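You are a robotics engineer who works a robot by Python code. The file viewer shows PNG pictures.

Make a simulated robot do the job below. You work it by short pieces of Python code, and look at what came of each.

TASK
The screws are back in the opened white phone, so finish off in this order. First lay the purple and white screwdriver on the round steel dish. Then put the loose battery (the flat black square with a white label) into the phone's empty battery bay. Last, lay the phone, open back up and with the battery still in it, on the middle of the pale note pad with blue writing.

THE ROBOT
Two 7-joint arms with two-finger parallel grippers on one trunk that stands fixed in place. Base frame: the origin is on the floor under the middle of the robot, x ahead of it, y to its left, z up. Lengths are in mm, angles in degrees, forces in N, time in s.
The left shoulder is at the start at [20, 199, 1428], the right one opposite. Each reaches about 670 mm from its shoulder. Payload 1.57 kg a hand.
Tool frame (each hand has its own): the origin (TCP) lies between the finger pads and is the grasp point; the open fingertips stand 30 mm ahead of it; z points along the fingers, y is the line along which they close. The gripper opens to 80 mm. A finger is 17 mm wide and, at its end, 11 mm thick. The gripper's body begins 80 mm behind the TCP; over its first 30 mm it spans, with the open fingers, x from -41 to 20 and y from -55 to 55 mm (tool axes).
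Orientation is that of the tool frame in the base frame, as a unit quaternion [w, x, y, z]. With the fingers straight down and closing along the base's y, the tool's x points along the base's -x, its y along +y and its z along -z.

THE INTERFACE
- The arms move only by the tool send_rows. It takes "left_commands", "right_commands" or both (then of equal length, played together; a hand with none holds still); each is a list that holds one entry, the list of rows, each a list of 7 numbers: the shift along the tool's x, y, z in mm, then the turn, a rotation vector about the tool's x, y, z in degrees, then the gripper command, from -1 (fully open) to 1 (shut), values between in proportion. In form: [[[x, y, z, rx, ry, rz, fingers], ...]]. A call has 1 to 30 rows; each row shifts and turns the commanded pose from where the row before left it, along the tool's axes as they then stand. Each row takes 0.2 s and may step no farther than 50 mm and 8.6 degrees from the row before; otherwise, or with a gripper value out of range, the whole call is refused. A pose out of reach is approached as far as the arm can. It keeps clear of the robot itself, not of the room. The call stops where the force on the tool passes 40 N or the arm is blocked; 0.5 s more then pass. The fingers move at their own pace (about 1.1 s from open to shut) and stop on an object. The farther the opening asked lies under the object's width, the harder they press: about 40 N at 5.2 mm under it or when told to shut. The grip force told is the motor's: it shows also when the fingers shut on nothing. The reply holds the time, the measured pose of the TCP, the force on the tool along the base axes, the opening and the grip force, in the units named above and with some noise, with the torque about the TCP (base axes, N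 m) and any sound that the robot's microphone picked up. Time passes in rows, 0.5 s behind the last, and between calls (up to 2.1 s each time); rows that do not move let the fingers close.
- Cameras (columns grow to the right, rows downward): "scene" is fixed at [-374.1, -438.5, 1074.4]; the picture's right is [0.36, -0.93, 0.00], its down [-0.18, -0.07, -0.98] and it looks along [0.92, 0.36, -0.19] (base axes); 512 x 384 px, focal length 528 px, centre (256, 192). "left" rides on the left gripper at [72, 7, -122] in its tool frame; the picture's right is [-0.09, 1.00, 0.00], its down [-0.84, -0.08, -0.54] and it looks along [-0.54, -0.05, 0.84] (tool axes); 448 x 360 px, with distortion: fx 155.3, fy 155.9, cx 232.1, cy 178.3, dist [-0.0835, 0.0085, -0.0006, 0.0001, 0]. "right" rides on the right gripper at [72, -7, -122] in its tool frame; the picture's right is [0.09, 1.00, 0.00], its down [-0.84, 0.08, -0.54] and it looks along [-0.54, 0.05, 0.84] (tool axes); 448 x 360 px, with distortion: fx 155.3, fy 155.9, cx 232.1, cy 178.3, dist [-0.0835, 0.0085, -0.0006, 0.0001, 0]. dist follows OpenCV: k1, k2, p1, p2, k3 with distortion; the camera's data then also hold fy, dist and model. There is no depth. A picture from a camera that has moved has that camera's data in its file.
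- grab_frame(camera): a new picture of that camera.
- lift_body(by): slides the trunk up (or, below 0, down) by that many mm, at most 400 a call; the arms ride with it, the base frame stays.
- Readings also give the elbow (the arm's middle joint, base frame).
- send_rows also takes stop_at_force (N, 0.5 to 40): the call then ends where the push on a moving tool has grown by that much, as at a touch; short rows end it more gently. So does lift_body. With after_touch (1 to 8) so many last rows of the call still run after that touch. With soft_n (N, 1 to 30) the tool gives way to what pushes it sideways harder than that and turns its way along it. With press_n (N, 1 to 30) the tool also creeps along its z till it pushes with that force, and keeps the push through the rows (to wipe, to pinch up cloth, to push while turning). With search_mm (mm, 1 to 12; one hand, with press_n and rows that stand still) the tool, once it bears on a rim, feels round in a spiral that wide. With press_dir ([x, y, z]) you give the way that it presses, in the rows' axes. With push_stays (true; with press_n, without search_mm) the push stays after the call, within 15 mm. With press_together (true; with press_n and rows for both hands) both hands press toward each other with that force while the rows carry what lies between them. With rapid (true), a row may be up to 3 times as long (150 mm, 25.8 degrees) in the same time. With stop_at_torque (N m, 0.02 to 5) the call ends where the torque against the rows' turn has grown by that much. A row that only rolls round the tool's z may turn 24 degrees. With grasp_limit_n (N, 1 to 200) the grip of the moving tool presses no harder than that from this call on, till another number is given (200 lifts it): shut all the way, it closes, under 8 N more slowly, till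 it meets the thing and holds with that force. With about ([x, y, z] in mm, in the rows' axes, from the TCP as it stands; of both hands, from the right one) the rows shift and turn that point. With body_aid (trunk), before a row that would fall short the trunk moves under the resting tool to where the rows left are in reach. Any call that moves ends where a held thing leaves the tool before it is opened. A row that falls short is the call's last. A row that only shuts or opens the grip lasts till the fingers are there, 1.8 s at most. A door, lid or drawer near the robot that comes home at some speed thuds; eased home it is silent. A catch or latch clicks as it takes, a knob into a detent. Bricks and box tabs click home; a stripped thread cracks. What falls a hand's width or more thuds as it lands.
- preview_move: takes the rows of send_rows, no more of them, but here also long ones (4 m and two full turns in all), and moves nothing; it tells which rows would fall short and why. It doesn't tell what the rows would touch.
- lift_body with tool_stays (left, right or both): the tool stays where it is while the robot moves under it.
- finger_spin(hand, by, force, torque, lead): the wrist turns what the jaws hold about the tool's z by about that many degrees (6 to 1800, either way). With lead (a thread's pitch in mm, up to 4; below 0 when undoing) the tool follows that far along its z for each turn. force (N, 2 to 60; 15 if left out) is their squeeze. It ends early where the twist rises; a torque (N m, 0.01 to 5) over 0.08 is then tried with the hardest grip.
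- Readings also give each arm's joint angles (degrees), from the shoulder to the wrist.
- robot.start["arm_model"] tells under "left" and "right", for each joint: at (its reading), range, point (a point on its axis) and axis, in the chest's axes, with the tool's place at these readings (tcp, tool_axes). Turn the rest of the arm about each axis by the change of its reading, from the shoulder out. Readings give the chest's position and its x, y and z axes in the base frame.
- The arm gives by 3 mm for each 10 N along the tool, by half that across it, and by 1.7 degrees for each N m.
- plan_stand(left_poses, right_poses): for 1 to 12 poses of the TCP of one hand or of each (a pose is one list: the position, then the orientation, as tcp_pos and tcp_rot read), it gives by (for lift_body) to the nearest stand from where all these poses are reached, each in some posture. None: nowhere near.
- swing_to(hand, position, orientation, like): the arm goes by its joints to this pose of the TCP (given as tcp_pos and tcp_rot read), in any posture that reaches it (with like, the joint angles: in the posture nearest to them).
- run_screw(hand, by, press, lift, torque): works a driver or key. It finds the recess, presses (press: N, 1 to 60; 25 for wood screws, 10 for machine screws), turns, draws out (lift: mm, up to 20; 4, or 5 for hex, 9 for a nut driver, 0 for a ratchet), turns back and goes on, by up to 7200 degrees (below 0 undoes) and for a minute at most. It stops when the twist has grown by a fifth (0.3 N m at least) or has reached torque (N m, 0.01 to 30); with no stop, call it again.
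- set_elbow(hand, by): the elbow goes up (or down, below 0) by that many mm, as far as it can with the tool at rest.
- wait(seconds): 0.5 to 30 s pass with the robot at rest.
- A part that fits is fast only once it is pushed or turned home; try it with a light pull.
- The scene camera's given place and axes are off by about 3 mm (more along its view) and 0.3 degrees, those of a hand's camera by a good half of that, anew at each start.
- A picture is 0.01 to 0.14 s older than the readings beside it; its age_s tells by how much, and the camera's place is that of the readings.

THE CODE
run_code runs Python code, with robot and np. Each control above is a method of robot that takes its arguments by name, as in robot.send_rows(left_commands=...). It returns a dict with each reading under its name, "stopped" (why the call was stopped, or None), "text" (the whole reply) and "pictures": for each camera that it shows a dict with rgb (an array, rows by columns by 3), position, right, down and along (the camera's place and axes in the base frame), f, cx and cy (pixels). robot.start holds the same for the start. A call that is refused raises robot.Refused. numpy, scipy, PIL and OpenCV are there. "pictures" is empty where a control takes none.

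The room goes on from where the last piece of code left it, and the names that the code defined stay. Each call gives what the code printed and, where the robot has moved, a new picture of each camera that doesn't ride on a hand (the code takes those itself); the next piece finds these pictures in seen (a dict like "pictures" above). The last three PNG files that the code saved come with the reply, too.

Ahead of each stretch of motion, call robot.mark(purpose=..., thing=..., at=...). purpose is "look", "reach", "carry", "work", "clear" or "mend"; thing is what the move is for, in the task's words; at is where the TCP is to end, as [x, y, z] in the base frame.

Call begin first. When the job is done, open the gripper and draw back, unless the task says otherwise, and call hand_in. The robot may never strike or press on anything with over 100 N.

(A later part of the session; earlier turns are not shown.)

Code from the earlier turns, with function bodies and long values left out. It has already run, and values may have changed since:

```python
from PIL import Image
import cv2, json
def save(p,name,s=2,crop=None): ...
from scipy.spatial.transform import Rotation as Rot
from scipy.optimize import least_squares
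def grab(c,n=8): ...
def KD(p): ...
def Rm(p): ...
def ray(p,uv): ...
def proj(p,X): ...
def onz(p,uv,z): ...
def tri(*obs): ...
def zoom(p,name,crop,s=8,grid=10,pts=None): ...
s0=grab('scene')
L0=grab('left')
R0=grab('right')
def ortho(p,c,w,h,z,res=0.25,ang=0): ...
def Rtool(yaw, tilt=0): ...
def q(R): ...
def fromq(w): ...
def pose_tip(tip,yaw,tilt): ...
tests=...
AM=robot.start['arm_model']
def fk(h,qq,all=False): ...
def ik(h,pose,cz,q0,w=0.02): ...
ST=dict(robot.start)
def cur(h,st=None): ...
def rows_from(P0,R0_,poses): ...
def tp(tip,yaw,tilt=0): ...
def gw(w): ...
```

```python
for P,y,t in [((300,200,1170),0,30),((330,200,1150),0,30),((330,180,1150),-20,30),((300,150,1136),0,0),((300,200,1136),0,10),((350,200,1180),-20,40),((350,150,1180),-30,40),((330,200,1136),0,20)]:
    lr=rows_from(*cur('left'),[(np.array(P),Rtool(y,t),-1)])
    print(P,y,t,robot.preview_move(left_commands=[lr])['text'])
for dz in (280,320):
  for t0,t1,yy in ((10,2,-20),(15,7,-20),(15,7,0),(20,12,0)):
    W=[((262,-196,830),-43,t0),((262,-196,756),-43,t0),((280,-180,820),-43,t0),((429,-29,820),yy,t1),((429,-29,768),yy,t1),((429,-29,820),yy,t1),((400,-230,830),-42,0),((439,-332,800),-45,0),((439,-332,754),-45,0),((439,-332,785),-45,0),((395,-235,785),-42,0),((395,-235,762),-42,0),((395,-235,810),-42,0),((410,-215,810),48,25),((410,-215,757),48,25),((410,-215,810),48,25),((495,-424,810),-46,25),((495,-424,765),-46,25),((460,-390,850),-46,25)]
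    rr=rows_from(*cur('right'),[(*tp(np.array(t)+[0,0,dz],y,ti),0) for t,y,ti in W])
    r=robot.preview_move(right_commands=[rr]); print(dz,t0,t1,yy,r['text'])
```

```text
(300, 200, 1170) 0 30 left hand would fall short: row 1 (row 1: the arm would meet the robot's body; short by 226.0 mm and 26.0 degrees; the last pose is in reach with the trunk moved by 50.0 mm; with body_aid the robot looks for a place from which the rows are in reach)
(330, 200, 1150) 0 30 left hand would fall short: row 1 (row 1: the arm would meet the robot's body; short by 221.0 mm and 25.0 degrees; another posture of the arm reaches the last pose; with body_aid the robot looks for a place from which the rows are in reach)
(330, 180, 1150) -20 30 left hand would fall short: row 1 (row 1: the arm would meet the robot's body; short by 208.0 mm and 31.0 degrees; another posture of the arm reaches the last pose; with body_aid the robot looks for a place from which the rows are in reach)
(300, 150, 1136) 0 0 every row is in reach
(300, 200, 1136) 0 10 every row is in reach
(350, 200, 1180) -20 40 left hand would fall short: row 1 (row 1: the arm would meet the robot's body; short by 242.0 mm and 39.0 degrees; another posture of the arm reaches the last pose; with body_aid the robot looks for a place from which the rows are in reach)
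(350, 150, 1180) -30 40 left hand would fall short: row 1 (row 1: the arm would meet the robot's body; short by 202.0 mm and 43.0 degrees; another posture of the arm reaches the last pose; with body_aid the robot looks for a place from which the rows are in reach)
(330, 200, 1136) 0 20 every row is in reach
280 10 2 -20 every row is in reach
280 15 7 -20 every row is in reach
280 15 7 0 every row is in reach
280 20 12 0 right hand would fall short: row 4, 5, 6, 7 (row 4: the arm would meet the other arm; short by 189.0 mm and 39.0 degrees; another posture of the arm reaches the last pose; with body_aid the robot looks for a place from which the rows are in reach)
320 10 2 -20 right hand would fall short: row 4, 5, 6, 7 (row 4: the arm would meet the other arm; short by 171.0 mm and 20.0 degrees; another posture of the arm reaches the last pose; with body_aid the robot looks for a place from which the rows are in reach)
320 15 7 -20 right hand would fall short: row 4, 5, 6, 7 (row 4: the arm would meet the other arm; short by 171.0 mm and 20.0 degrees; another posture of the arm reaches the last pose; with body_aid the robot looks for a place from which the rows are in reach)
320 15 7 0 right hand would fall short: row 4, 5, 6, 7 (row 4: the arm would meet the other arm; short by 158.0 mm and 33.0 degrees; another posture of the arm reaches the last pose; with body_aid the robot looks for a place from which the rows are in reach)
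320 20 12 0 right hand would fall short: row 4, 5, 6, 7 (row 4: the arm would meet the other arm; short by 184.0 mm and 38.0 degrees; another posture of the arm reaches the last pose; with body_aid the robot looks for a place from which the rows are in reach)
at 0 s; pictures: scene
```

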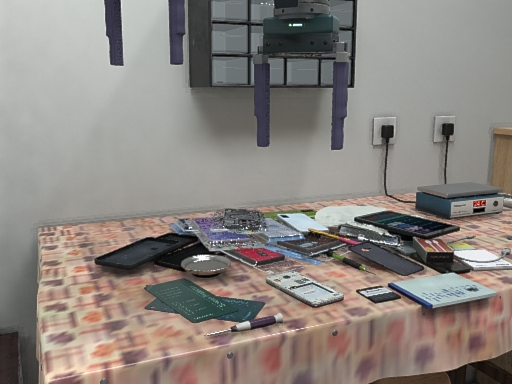

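```python
from scipy.spatial.transform import Slerp
from scipy.ndimage import gaussian_filter1d
def path(P0,R0_,g0,wps,v=40,w=7,n=None,blend=0.06):
    # wps: list of (P,R,g); rounded corners, eased ends
    Ps=[np.array(P0,float)]+[np.array(x[0],float) for x in wps]; Rs=[R0_]+[x[1] for x in wps]; gs=[g0]+[x[2] for x in wps]
    c=[max(np.linalg.norm(Ps[i+1]-Ps[i])/v,np.degrees((Rs[i].inv()*Rs[i+1]).magnitude())/w,1e-3) for i in range(len(wps))]
    s=np.r_[0,np.cumsum(c)];T=s[-1]; N=1001; u=np.linspace(0,T,N)
    rv=np.array([(r*R0_.inv()).as_rotvec() for r in Rs])
    X=np.stack([np.interp(u,s,col) for col in np.c_[np.array(Ps),rv,gs].T],1)
    if blend and len(wps)>1:
        k=int(4*blend*N); Xp=np.r_[2*X[0]-X[k:0:-1],X,2*X[-1]-X[-2:-k-2:-1]]; X=gaussian_filter1d(Xp,blend*N,axis=0)[k:k+N]
    n=n or max(2,int(np.ceil(T+1.5)))
    sp=np.minimum(1,np.minimum(np.arange(n)+.8,n-np.arange(n)-.4)/1.8); f=np.cumsum(sp)/sp.sum()
    out=[]
    for a in f:
        x=np.array([np.interp(a*T,u,X[:,j]) for j in range(7)]); out.append((x[:3],Rot.from_rotvec(x[3:6])*R0_,float(np.clip(x[6],-1,1))))
    out[-1]=(Ps[-1],Rs[-1],gs[-1]); return out
G={'left':-1.,'right':-1.}
def mk(h,wps,**k):
    P,R=cur(h); return rows_from(P,R,path(P,R,G[h],wps,**k))
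def upd(r):
    global ST
    ST={**ST,**{k:v for k,v in r.items() if k not in('pictures',)}}
def show(r,h='right'):
    P,R=cur(h); z=R.apply([0,0,1]); y=R.apply([0,1,0])
    print('t',r.get('t'),'stop:',r['stopped'],'| tip',(P+30*z).round(1),'yaw',round(np.degrees(np.arctan2(-y[0],y[1])),1),'z',z.round(3),'F',r[h+'_ft_force'],'T',r[h+'_ft_torque'],'w',r[h+'_width'],'gf',r[h+'_grip_force'],'J',r[h+'_joint angles'],'chest',r['chest position'])
    for l in r['text'].split('\n'):
        if not l.startswith(('left_','right_','t:','chest','trunk travel')): print('   >',l)
def go(rows,h='right',**k):
    r=robot.send_rows(**{h+'_commands':[rows]},**k); upd(r); G[h]=rows[-1][6]; show(r,h); return r
sd=np.array([259.5,-194.])
Pr,Rr=tp((*sd,1006),-43,8)
lr=mk('left',[(np.array([295,110,1136]),Rtool(0,8),-1),(np.array([330,210,1165]),Rtool(0,20),-1)],n=10)
rr=mk('right',[(Pr,Rr,gw(36))],n=10)
print(np.round(lr,1),np.round(rr,1))
print(robot.preview_move(left_commands=[lr],right_commands=[rr])['text'])
```

```text
[[ -4.9  13.4   0.    0.   -0.7   0.   -1. ]
 [-11.1  30.1   0.1   0.   -1.5   0.   -1. ]
 [-11.1  30.1   0.4   0.   -1.5   0.   -1. ]
 [-11.1  30.1   0.7   0.   -1.5   0.   -1. ]
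 [-11.   30.1   0.9   0.   -1.6   0.   -1. ]
 [-11.1  29.8  -1.3   0.   -2.1   0.   -1. ]
 [-11.4  29.3  -5.8   0.   -3.3   0.   -1. ]
 [-11.8  29.2  -6.1   0.   -3.5   0.   -1. ]
 [-10.8  26.   -4.8   0.   -3.1   0.   -1. ]
 [ -4.1   9.7  -1.6   0.   -1.2   0.   -1. ]] [[-1.2  3.4  0.   0.2 -0.4  2.2 -0.9]
 [-2.3  7.8  0.1  0.3 -0.9  5.  -0.8]
 [-1.6  8.   0.1  0.3 -0.9  5.  -0.7]
 [-0.9  8.1  0.1  0.3 -0.9  5.  -0.6]
 [-0.2  8.2  0.   0.3 -0.9  5.  -0.4]
 [ 0.5  8.1 -0.   0.3 -0.9  5.  -0.3]
 [ 1.2  8.1 -0.1  0.3 -0.9  5.  -0.2]
 [ 1.9  7.9 -0.2  0.3 -0.9  5.  -0.1]
 [ 2.3  6.9 -0.2  0.3 -0.8  4.4  0.1]
 [ 1.   2.5 -0.1  0.1 -0.3  1.7  0.1]]
every row is in reach
at 0 s; pictures: scene
```

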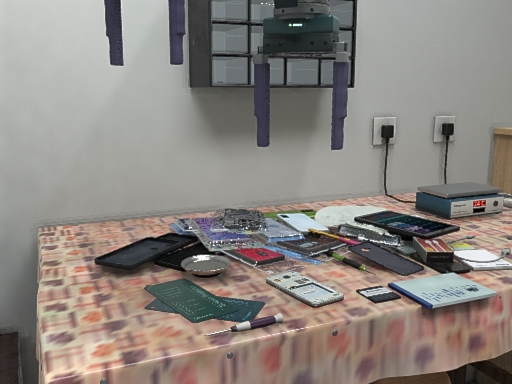

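```python
robot.mark(purpose='reach',thing='purple and white screwdriver',at=[256.5,-191.2,786.5])
r=robot.send_rows(left_commands=[lr],right_commands=[rr]); upd(r); G['right']=rr[-1][6]; show(r); show(r,'left')
R1=grab('right')
r=robot.lift_body(by=-185); upd(r); show(r); show(r,'left')
R2=grab('right'); save(R1,'r1.png',2.5); save(R2,'r2.png',2.5)
```

```text
t 3.1 stop: None | tip [ 258.5 -194.1 1005.9] yaw -43.2 z [ 0.098 -0.094 -0.991] F [0.2, -0.1, -0.5] T [-0.01, 0.01, 0.01] w 35.8 gf 0.0 J [-0.7, 20.1, -22.1, 117.2, 11.5, -105.4, 70.7] chest [1.6, 0.7, 1428.1]
   > left joints allow a turn about the tool's z of: [250.0, -140.0]
   > right joints allow a turn about the tool's z of: [100.0, -290.0]
t 3.1 stop: None | tip [ 340.8  211.3 1136.6] yaw -0.2 z [ 0.343 -0.003 -0.939] F [0.2, -0.3, -0.5] T [-0.01, -0.02, -0.02] w 80.2 gf 0.0 J [56.3, 61.7, -69.1, 128.4, 54.3, -83.2, 63.9] chest [1.6, 0.7, 1428.1]
   > left joints allow a turn about the tool's z of: [250.0, -140.0]
   > right joints allow a turn about the tool's z of: [100.0, -290.0]
t 6.0 stop: None | tip [ 257.7 -195.2  822.5] yaw -43.2 z [ 0.1   -0.095 -0.99 ] F [0.1, 0.4, 0.8] T [-0.01, 0.01, 0.01] w 36.3 gf 0.0 J [-0.7, 20.3, -22.2, 117.3, 11.6, -105.3, 70.9] chest [-0.8, 0.1, 1244.5]
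t 6.0 stop: None | tip [340.8 211.2 951.5] yaw -0.2 z [ 0.343 -0.003 -0.939] F [-0.4, 0.2, 0.6] T [-0.02, 0.0, 0.02] w 80.2 gf 0.1 J [58.2, 61.9, -71.2, 128.3, 54.6, -82.5, 64.5] chest [-0.8, 0.1, 1244.5]
at 6 s; pictures: scene, r1.png, r2.png
```

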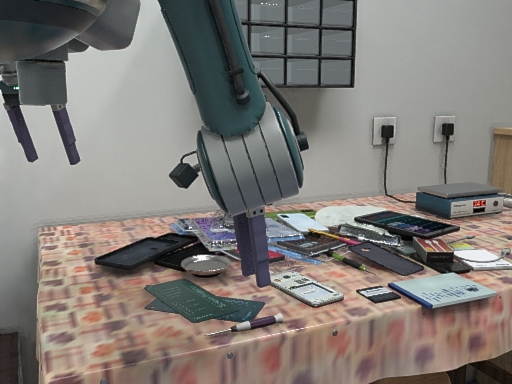

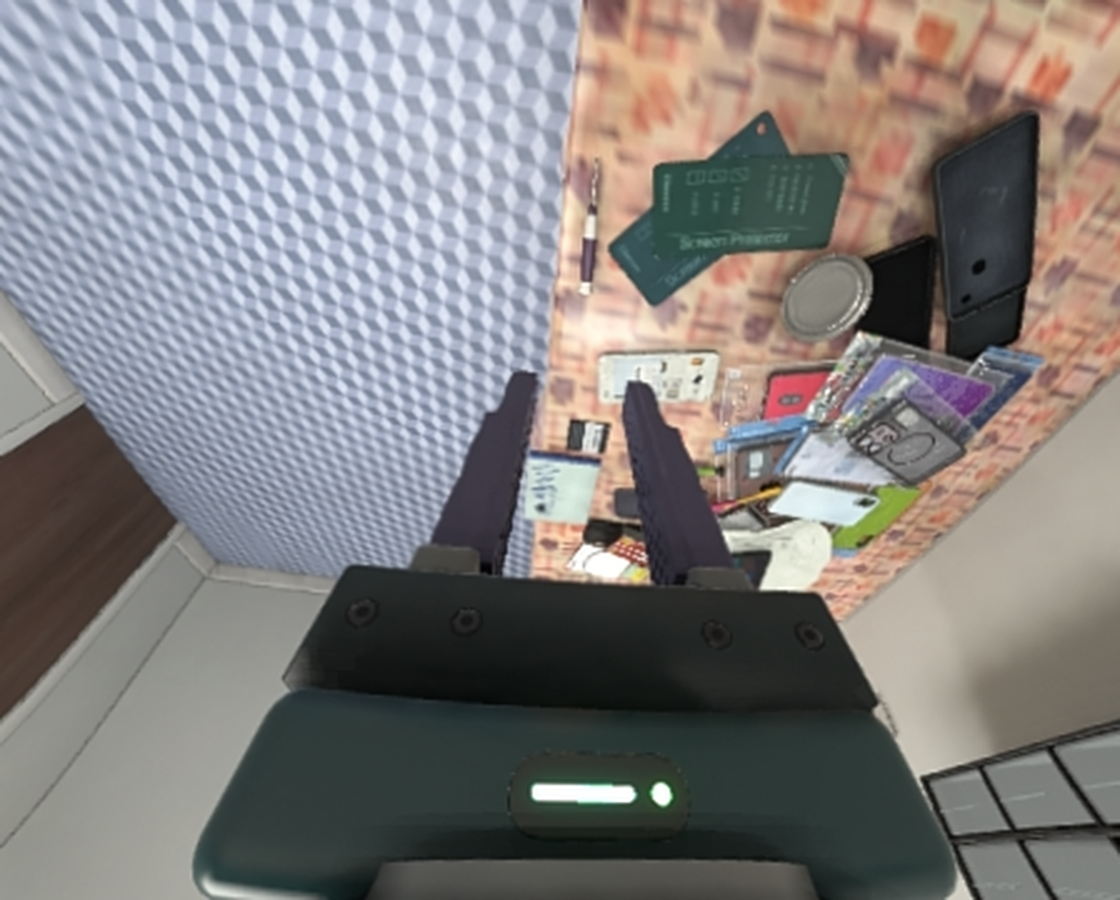

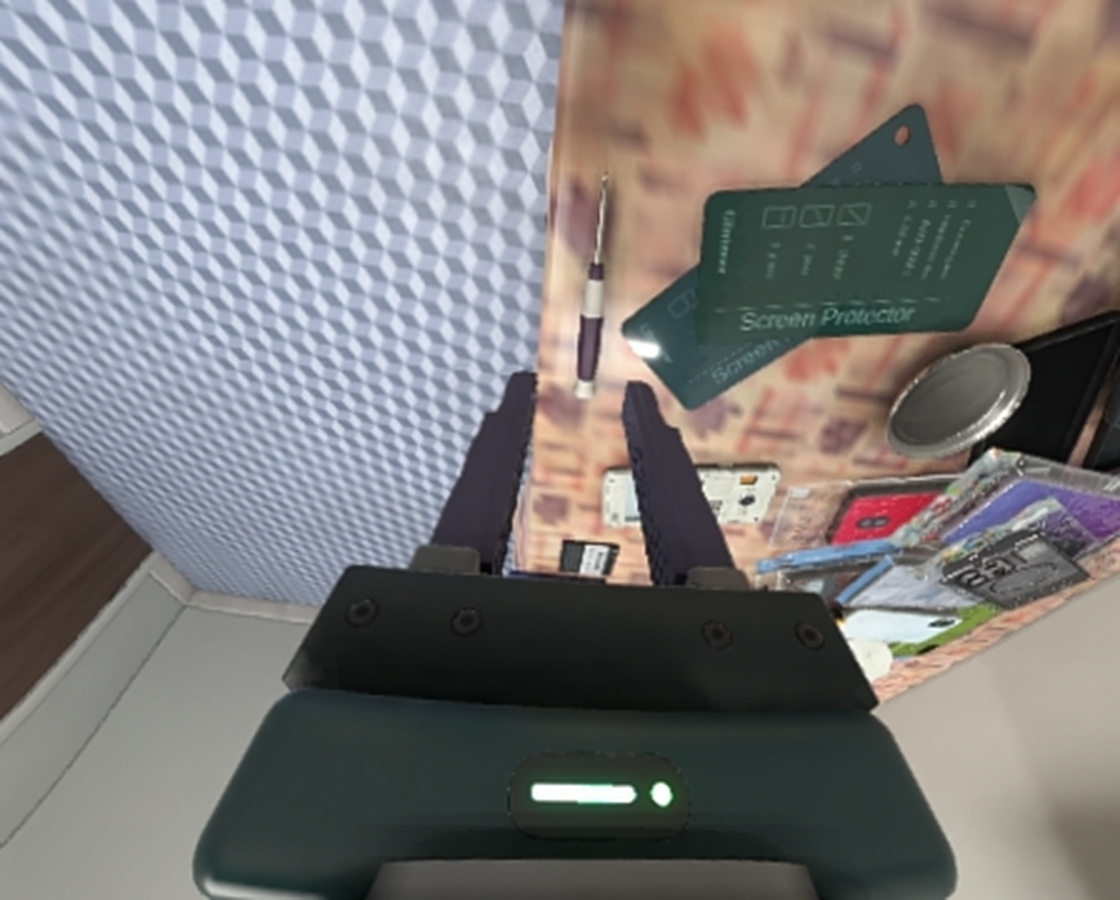

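```python
zoom(R2,'a.png',(205,60,275,170),9); zoom(R1,'b.png',(205,55,275,125),12)
# table height by photo-consistency
def ncc(a,b):
    a=a.astype(float);b=b.astype(float);a=a-cv2.GaussianBlur(a,(0,0),12);b=b-cv2.GaussianBlur(b,(0,0),12)
    a=cv2.GaussianBlur(a,(0,0),1.5);b=cv2.GaussianBlur(b,(0,0),1.5)
    return (a*b).sum()/np.sqrt((a*a).sum()*(b*b).sum())
for c in [(180,-60),(200,10),(350,-110)]:
    for nm,(p1,p2) in {'R1R2':(R1,R2),'R0R2':(R0,R2),'L0R2':(L0,R2),'s0R2':(s0,R2),'s0R1':(s0,R1)}.items():
        zs=np.arange(744,766,.5); sc=[ncc(ortho(p1,c,70,70,z,1),ortho(p2,c,70,70,z,1)) for z in zs]; print(c,nm,zs[np.argmax(sc)],round(max(sc),2))
Image.fromarray(np.hstack([ortho(p,(259.5,-194),80,180,761,0.2,-43) for p in (R2,R1,s0)])).save('o.png')
```

```text
(180, -60) R1R2 744.0 0.04
(180, -60) R0R2 765.5 0.18
(180, -60) L0R2 744.0 0.14
(180, -60) s0R2 748.5 0.1
(180, -60) s0R1 752.5 0.27
(200, 10) R1R2 744.0 -0.0
(200, 10) R0R2 744.0 0.1
(200, 10) L0R2 744.0 0.02
(200, 10) s0R2 746.0 0.19
(200, 10) s0R1 753.0 0.26
(350, -110) R1R2 754.5 0.98
(350, -110) R0R2 753.0 0.36
(350, -110) L0R2 757.0 0.93
(350, -110) s0R2 754.0 0.95
(350, -110) s0R1 754.0 0.96
at 6 s; pictures: a.png, b.png, o.png
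```

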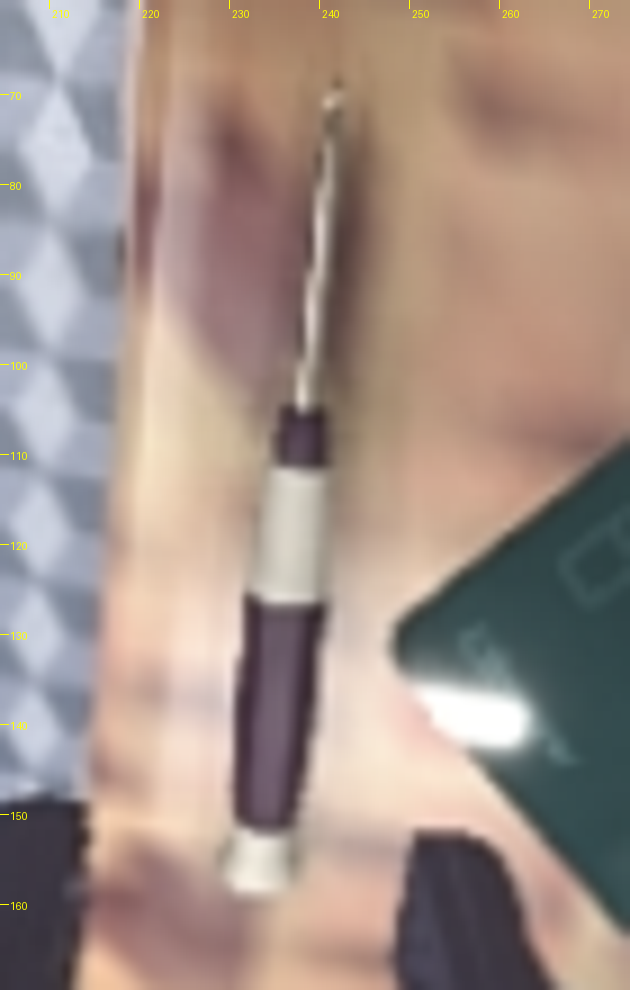

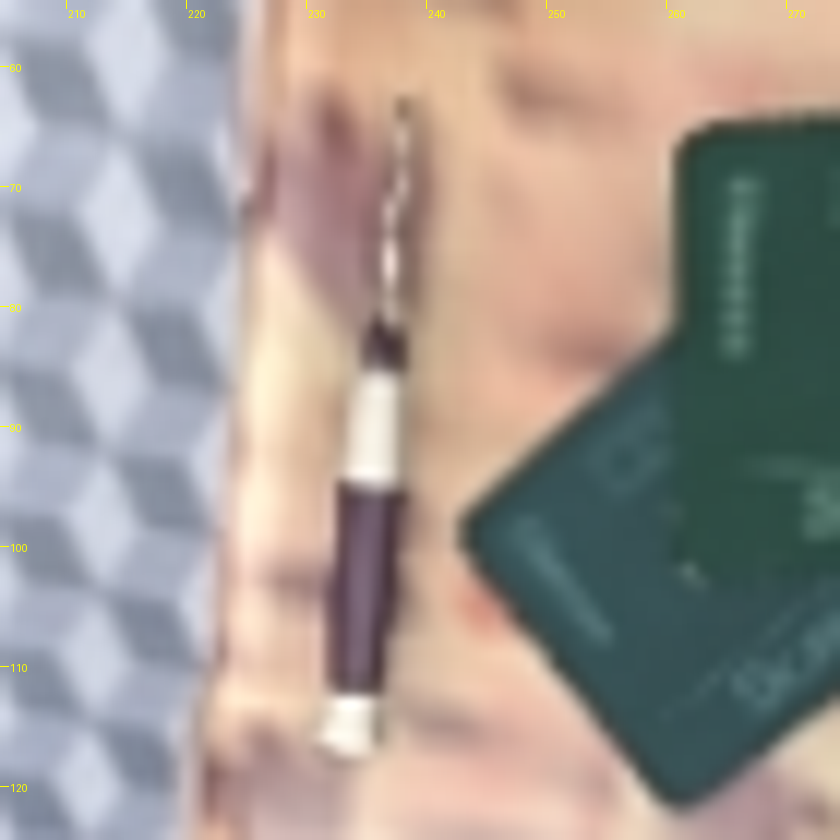

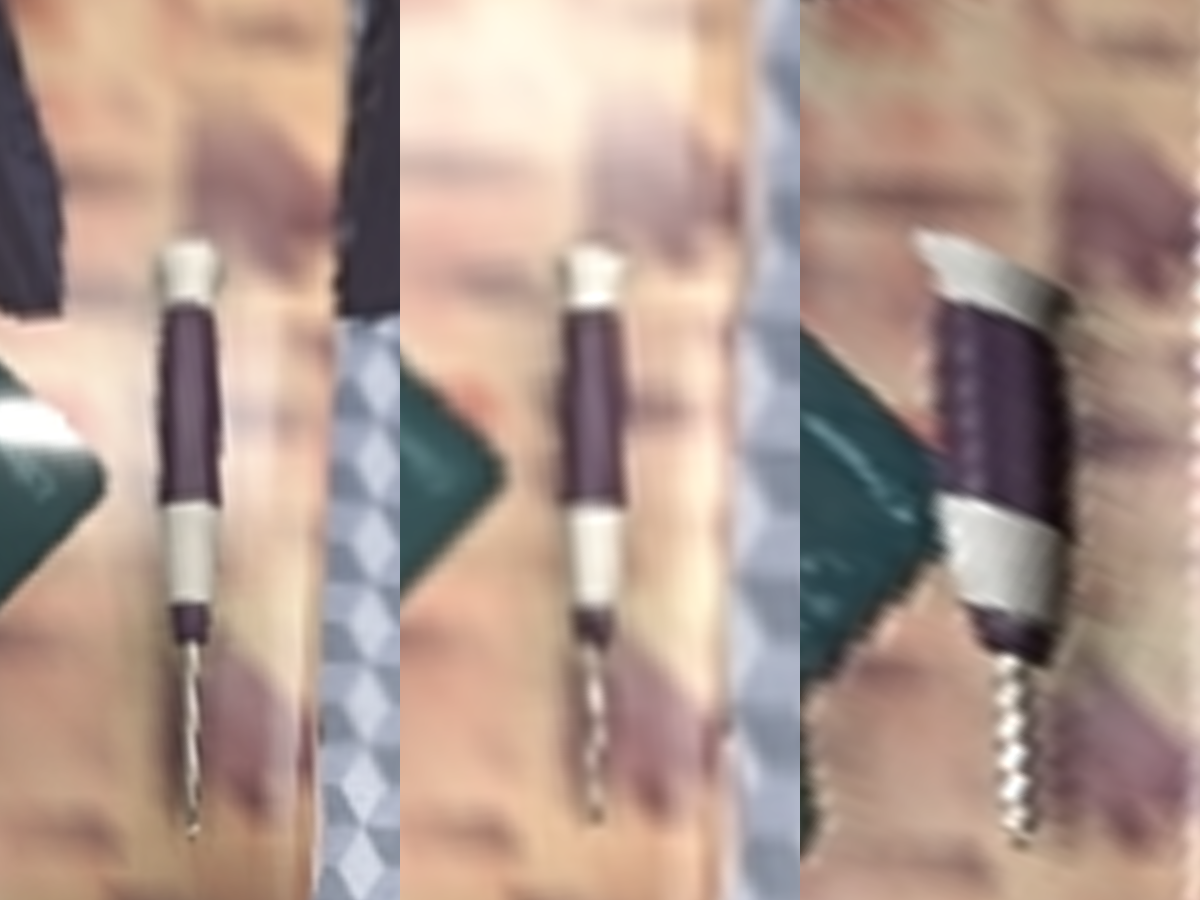

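```python
P,R=cur('right')
pts=[P+R.apply([x,y,30]) for x in (8.5,-8.5) for y in (-18.1,18.1,-29.1,29.1)]
print(proj(R2,pts).round(1))
zoom(R2,'a.png',(190,135,280,185),14,pts=proj(R2,pts))
r=robot.lift_body(by=-110,tool_stays='right'); upd(r); show(r); show(r,'left')
R3=grab('right')
Image.fromarray(np.hstack([ortho(p,(259.5,-194),80,180,761,0.2,-43) for p in (R2,R3)])).save('o.png')
```

```text
[[215.4 148.8]
 [249.5 151.7]
 [204.9 147.9]
 [259.7 152.6]
 [214.8 163.2]
 [247.3 165.8]
 [204.9 162.4]
 [257.  166.6]]
t 9.3 stop: None | tip [ 258.  -195.7  822.4] yaw -43.2 z [ 0.1   -0.095 -0.99 ] F [0.2, -0.5, 0.6] T [0.01, -0.02, 0.01] w 36.3 gf 0.0 J [31.0, 44.7, -44.1, 133.9, 51.0, -115.2, 106.2] chest [-0.9, -1.0, 1134.1]
t 9.3 stop: None | tip [340.5 209.7 842. ] yaw -0.2 z [ 0.343 -0.003 -0.939] F [-0.7, 0.6, 0.3] T [0.03, 0.0, -0.02] w 80.2 gf 0.1 J [58.0, 61.9, -71.0, 128.3, 54.7, -82.6, 64.4] chest [-0.9, -1.0, 1134.1]
at 9 s; pictures: scene, a.png, o.png
```

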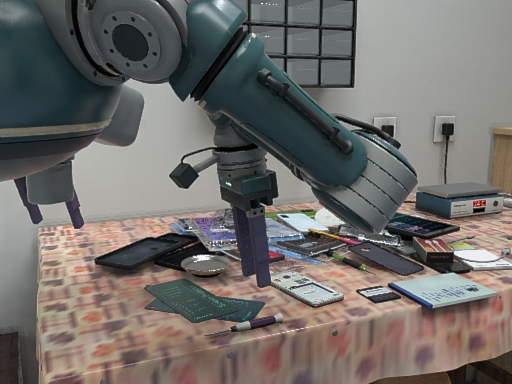

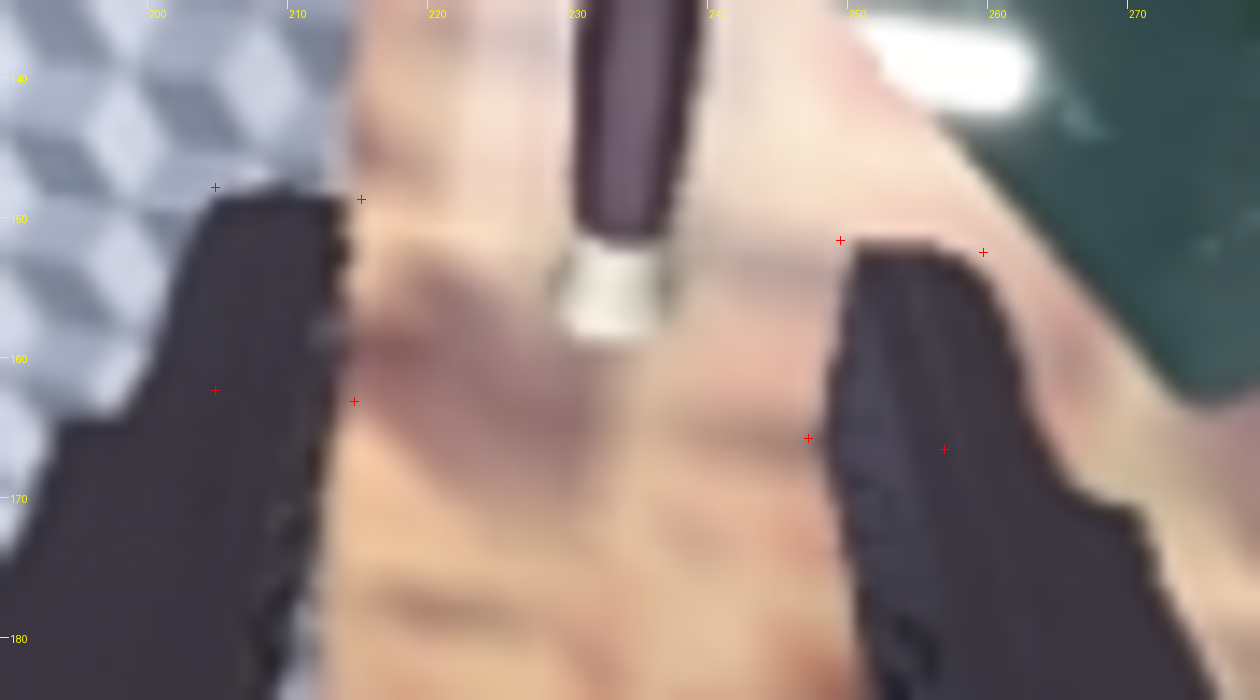

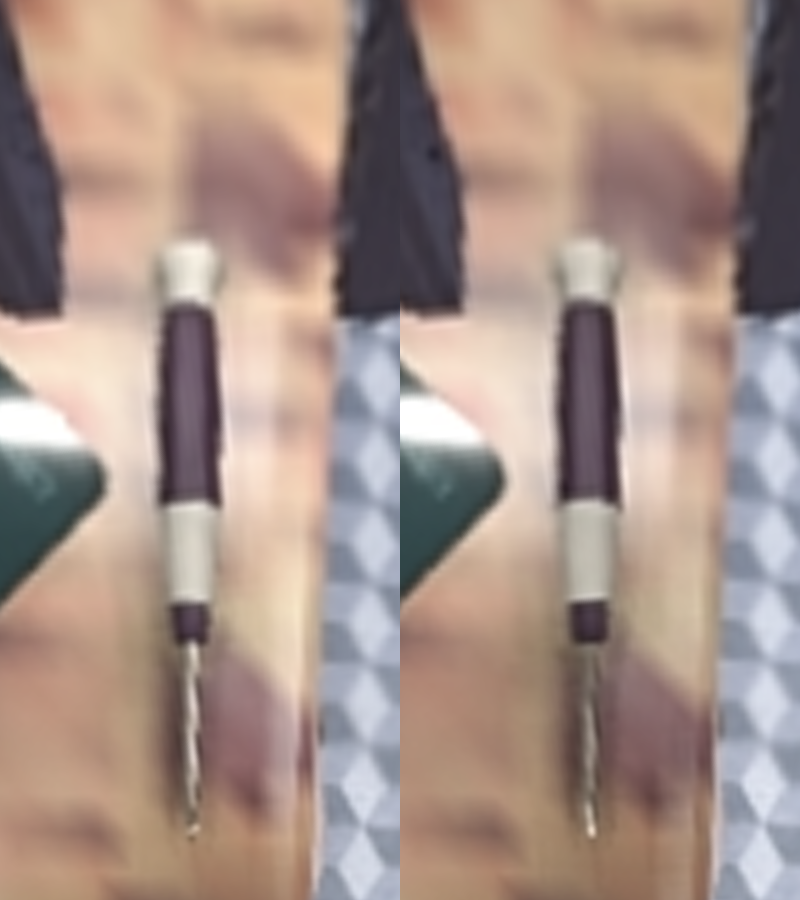

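```python
robot.mark(purpose='reach',thing='purple and white screwdriver',at=[260.0,-191.8,787.2])
g=np.array([263.1,-194.6])
rows=mk('right',[(*tp((*g,790),-43.2,8),gw(27)),(*tp((*g,757.5),-43.2,8),gw(27))],v=18)
print(robot.preview_move(right_commands=[rows])['text'])
r=go(rows)
R4=grab('right',4)
if r['stopped'] is None:
    r=go([[0,0,0,0,0,0,1.]],grasp_limit_n=20)
R5=grab('right',4); save(R5,'r.png',2.5); zoom(grab('scene',3),'s.png',(190,260,320,350),8)
```

```text
every row is in reach
t 10.9 stop: None | tip [ 265.9 -192.6  756.9] yaw -43.2 z [ 0.1   -0.095 -0.99 ] F [-0.7, 0.2, 0.6] T [-0.03, -0.04, -0.02] w 27.1 gf 0.0 J [31.2, 47.4, -58.3, 124.3, 43.3, -98.5, 105.9] chest [-0.5, 0.1, 1132.6]
   > right joints allow a turn about the tool's z of: [90.0, -300.0]
t 12.5 stop: None | tip [ 265.4 -193.4  756.9] yaw -43.2 z [ 0.1   -0.095 -0.99 ] F [-0.6, 0.8, 2.5] T [0.0, 0.0, -0.02] w 11.0 gf 18.2 J [31.2, 47.5, -58.3, 124.4, 43.4, -98.6, 105.9] chest [-0.5, 0.0, 1132.6]
   > right joints allow a turn about the tool's z of: [90.0, -300.0]
at 13 s; pictures: scene, r.png, s.png
```

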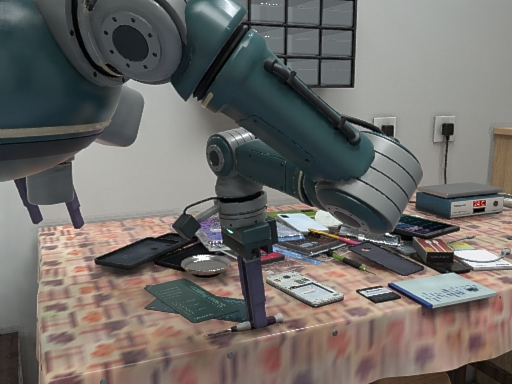

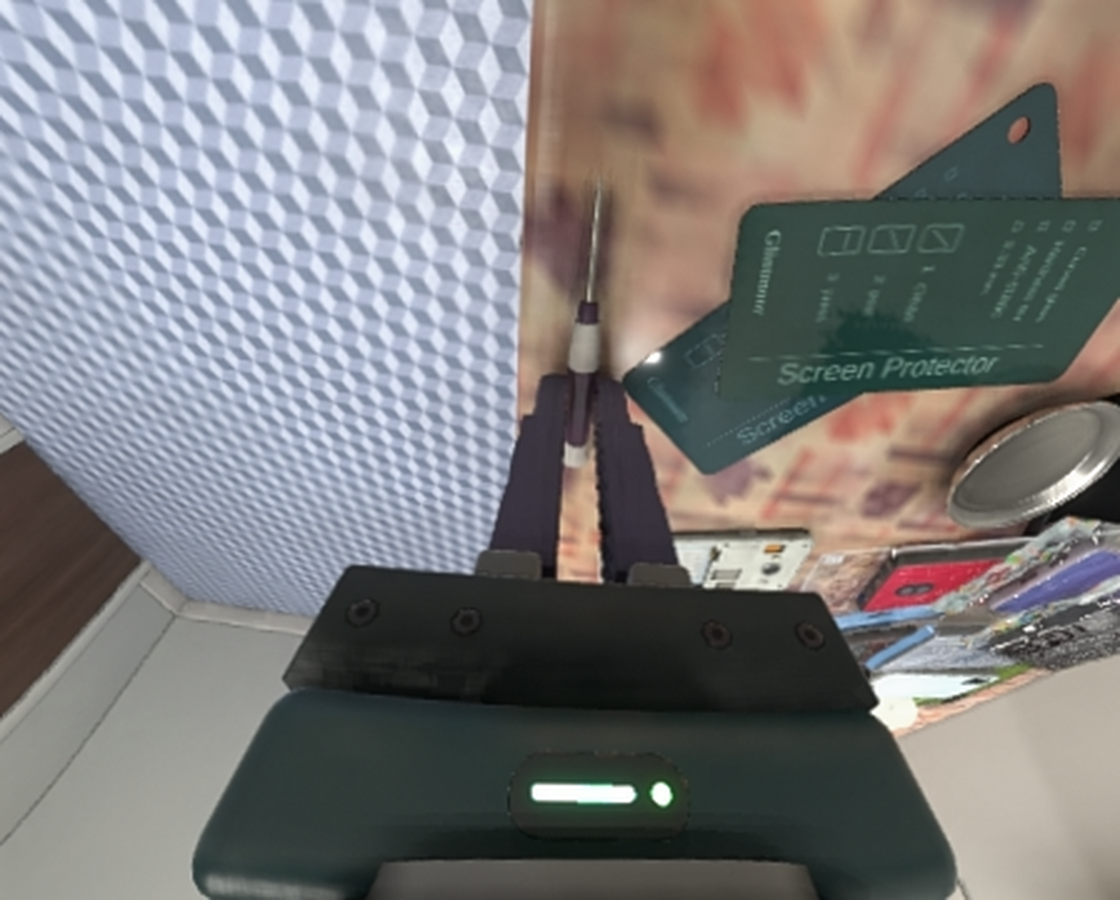

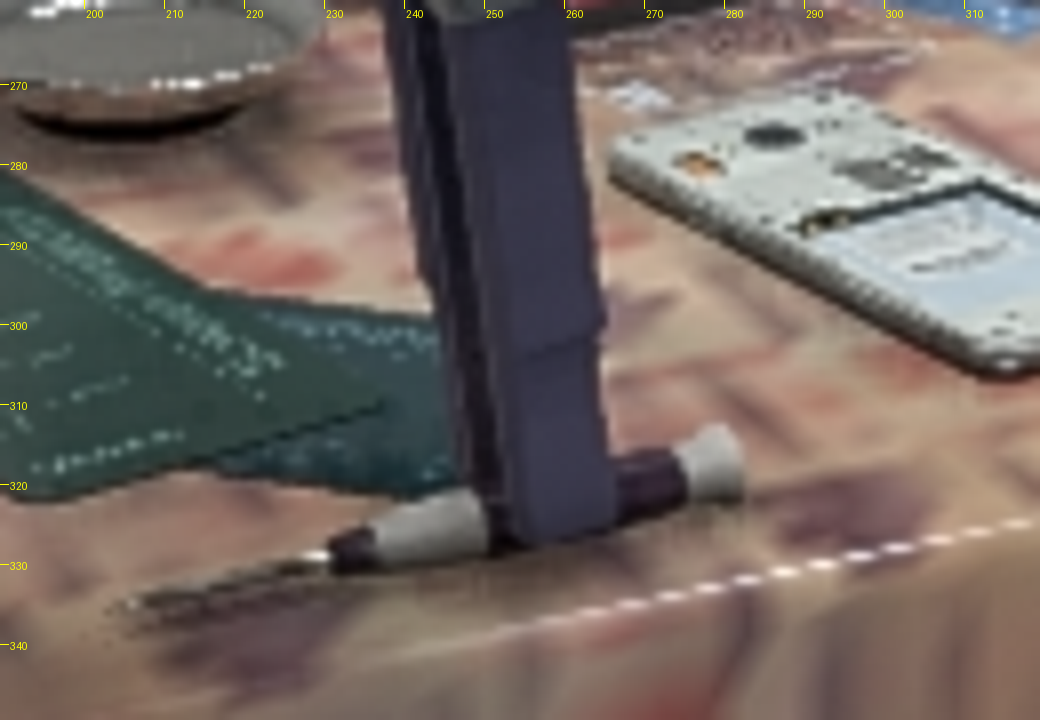

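```python
ims=[]
for p in (s0,L0,R1,R2,R4):
    im=ortho(p,(429,-29),120,120,774.5,0.25).copy(); cv2.circle(im,(240,240),176,(255,0,0),1); cv2.drawMarker(im,(240,240),(255,0,0)); ims.append(im)
ims.append(ims[0]*0)
Image.fromarray(np.vstack([np.hstack(ims[:3]),np.hstack(ims[3:])])).save('o.png')
```

```text
at 13 s; pictures: o.png
```

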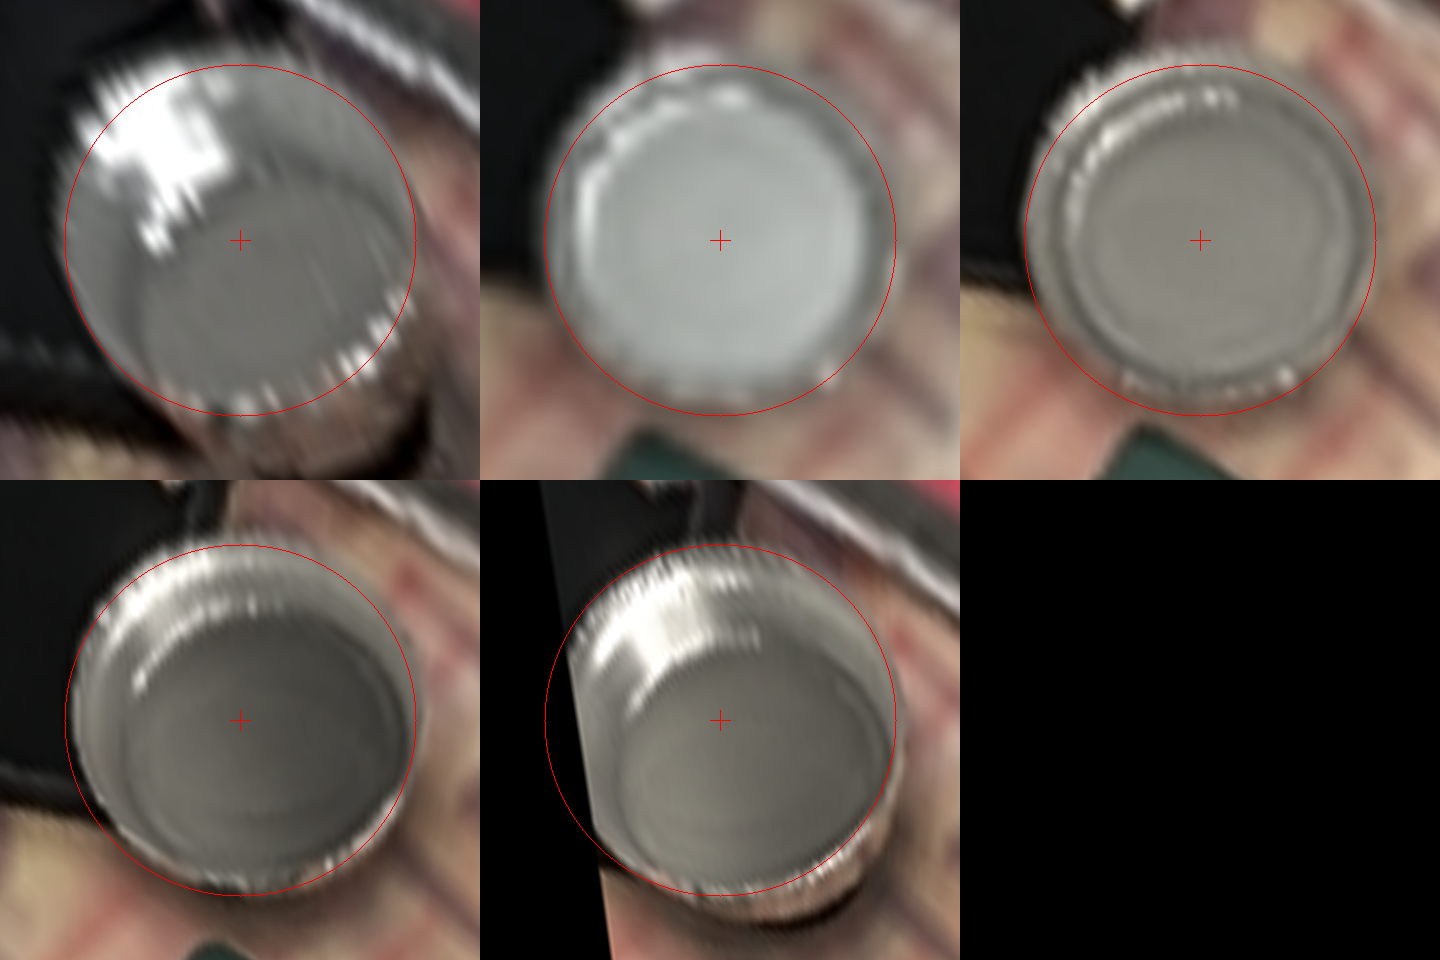

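```python
dish=np.array([430.5,-29.5]); yawd=-35
hd=np.array([np.cos(np.radians(yawd)),np.sin(np.radians(yawd))]); dp=dish-7.5*hd
rows=mk('right',[(*tp((267,-191,805),-43.2,8),1),(*tp((*(dp-[12,12]),812),yawd,2),1),(*tp((*dp,785),yawd,1.5),1)],v=32)
pv=robot.preview_move(right_commands=[rows+[[0,0,14,0,0,0,1]]])['text']; print(len(rows),pv)
if 'every row' in pv:
    robot.mark(purpose='carry',thing='purple and white screwdriver',at=[*map(float,dp),802.3])
    r=go(rows); R6=grab('right',6); save(R6,'r.png',2.5); s1=grab('scene',4); zoom(s1,'s.png',(150,215,270,295),10)
print(dp)
```

```text
11 every row is in reach
t 13.5 stop: stopped in row 3 (right hand): the held thing left the tool; the commanded pose is now the measured one | tip [ 264.5 -190.1  779.2] yaw -42.9 z [ 0.101 -0.091 -0.991] F [0.6, 0.5, -0.1] T [-0.01, -0.03, 0.04] w 0.0 gf 4.8 J [33.7, 47.2, -56.5, 127.4, 46.6, -102.7, 107.1] chest [-1.5, -0.3, 1132.4]
   > right joints allow a turn about the tool's z of: [80.0, -300.0]
   > stopped in row 3 (right hand): the held thing left the tool; the commanded pose is now the measured one
[424.35635967 -25.19817673]
at 14 s; pictures: scene, r.png, s.png
```

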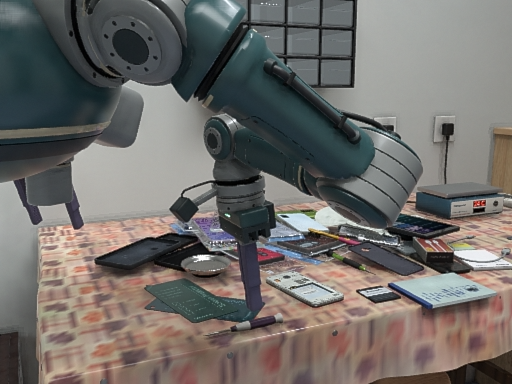

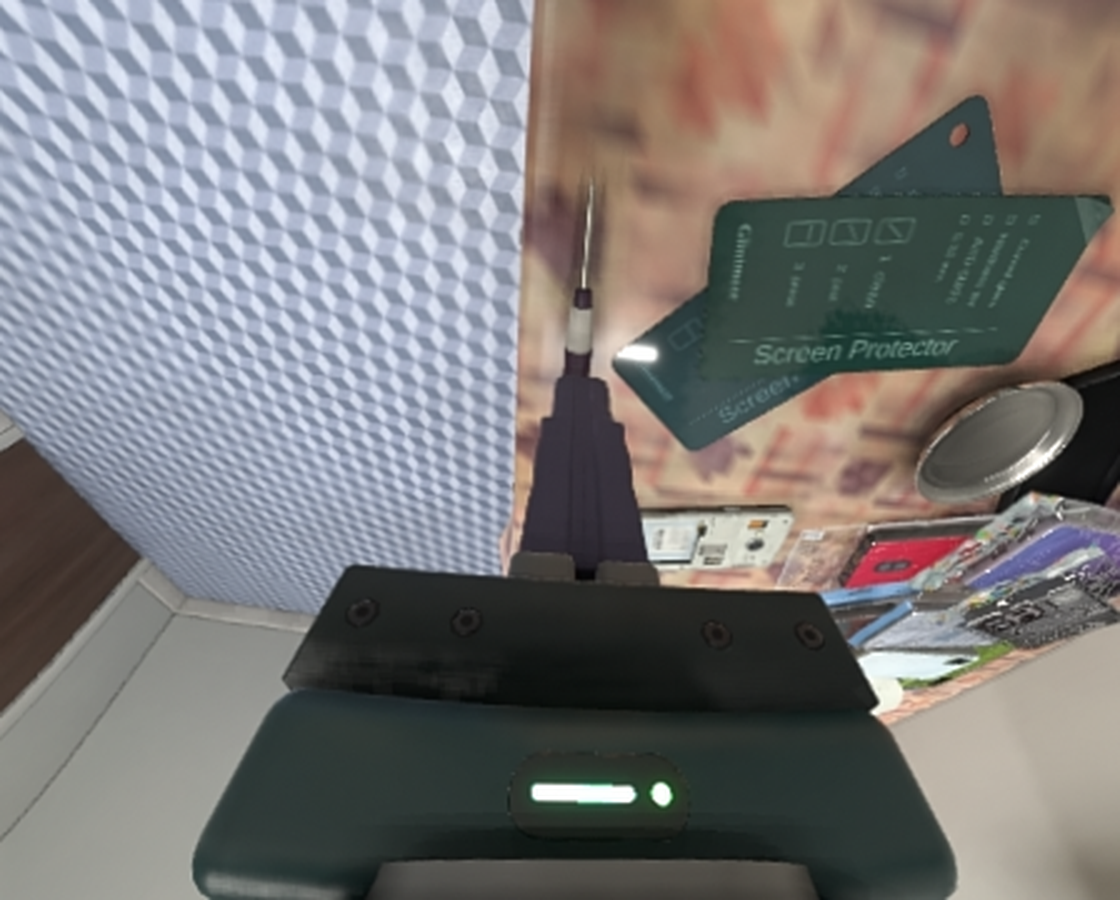

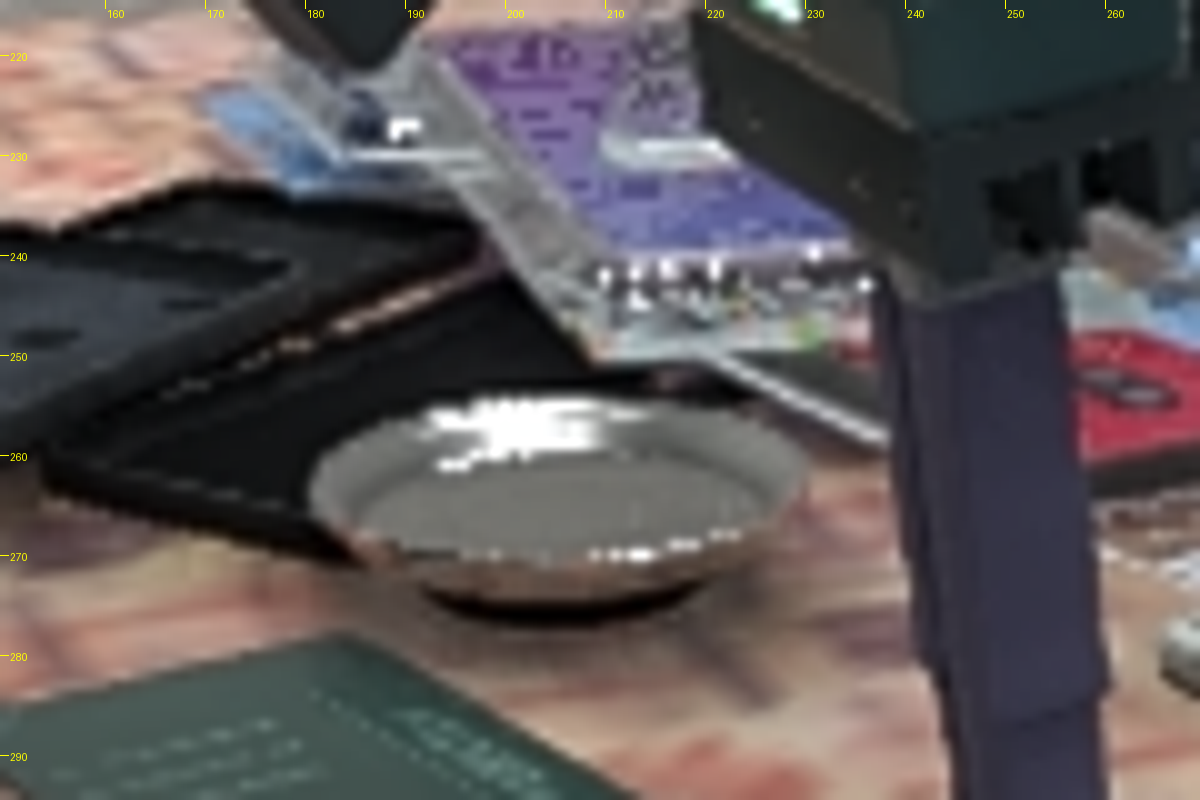

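```python
G['right']=1.
Image.fromarray(np.hstack([ortho(p,(259.5,-194),80,180,759,0.2,-43) for p in (R2,R4,R6)])).save('o.png')
for c in [(350,-110),(340,-200),(200,-100),(250,-60)]:
    for nm,(p1,p2) in {'R1R2':(R1,R2),'R2R4':(R2,R4),'R1R4':(R1,R4),'s0R4':(s0,R4),'s0R2':(s0,R2)}.items():
        zs=np.arange(744,762,.25); sc=[ncc(ortho(p1,c,50,50,z,.7),ortho(p2,c,50,50,z,.7)) for z in zs]; print(c,nm,zs[np.argmax(sc)],round(max(sc),2))
P,R=cur('right')
pts=[P+R.apply([x,y,30]) for x in (8.5,-8.5) for y in (-11,0,11)]
zoom(s1,'s.png',(225,280,295,340),16,pts=proj(s1,pts))
```

```text
(350, -110) R1R2 754.5 0.98
(350, -110) R2R4 750.0 0.98
(350, -110) R1R4 752.5 0.98
(350, -110) s0R4 754.75 0.95
(350, -110) s0R2 754.0 0.94
(340, -200) R1R2 744.0 0.49
(340, -200) R2R4 761.75 0.67
(340, -200) R1R4 744.0 0.21
(340, -200) s0R4 752.5 0.21
(340, -200) s0R2 755.25 0.18
(200, -100) R1R2 746.0 0.95
(200, -100) R2R4 744.0 0.31
(200, -100) R1R4 754.0 0.32
(200, -100) s0R4 752.0 0.34
(200, -100) s0R2 752.5 0.78
(250, -60) R1R2 753.75 0.99
(250, -60) R2R4 748.5 0.98
(250, -60) R1R4 751.5 0.97
(250, -60) s0R4 753.25 0.93
(250, -60) s0R2 752.75 0.94
at 14 s; pictures: o.png, s.png
```

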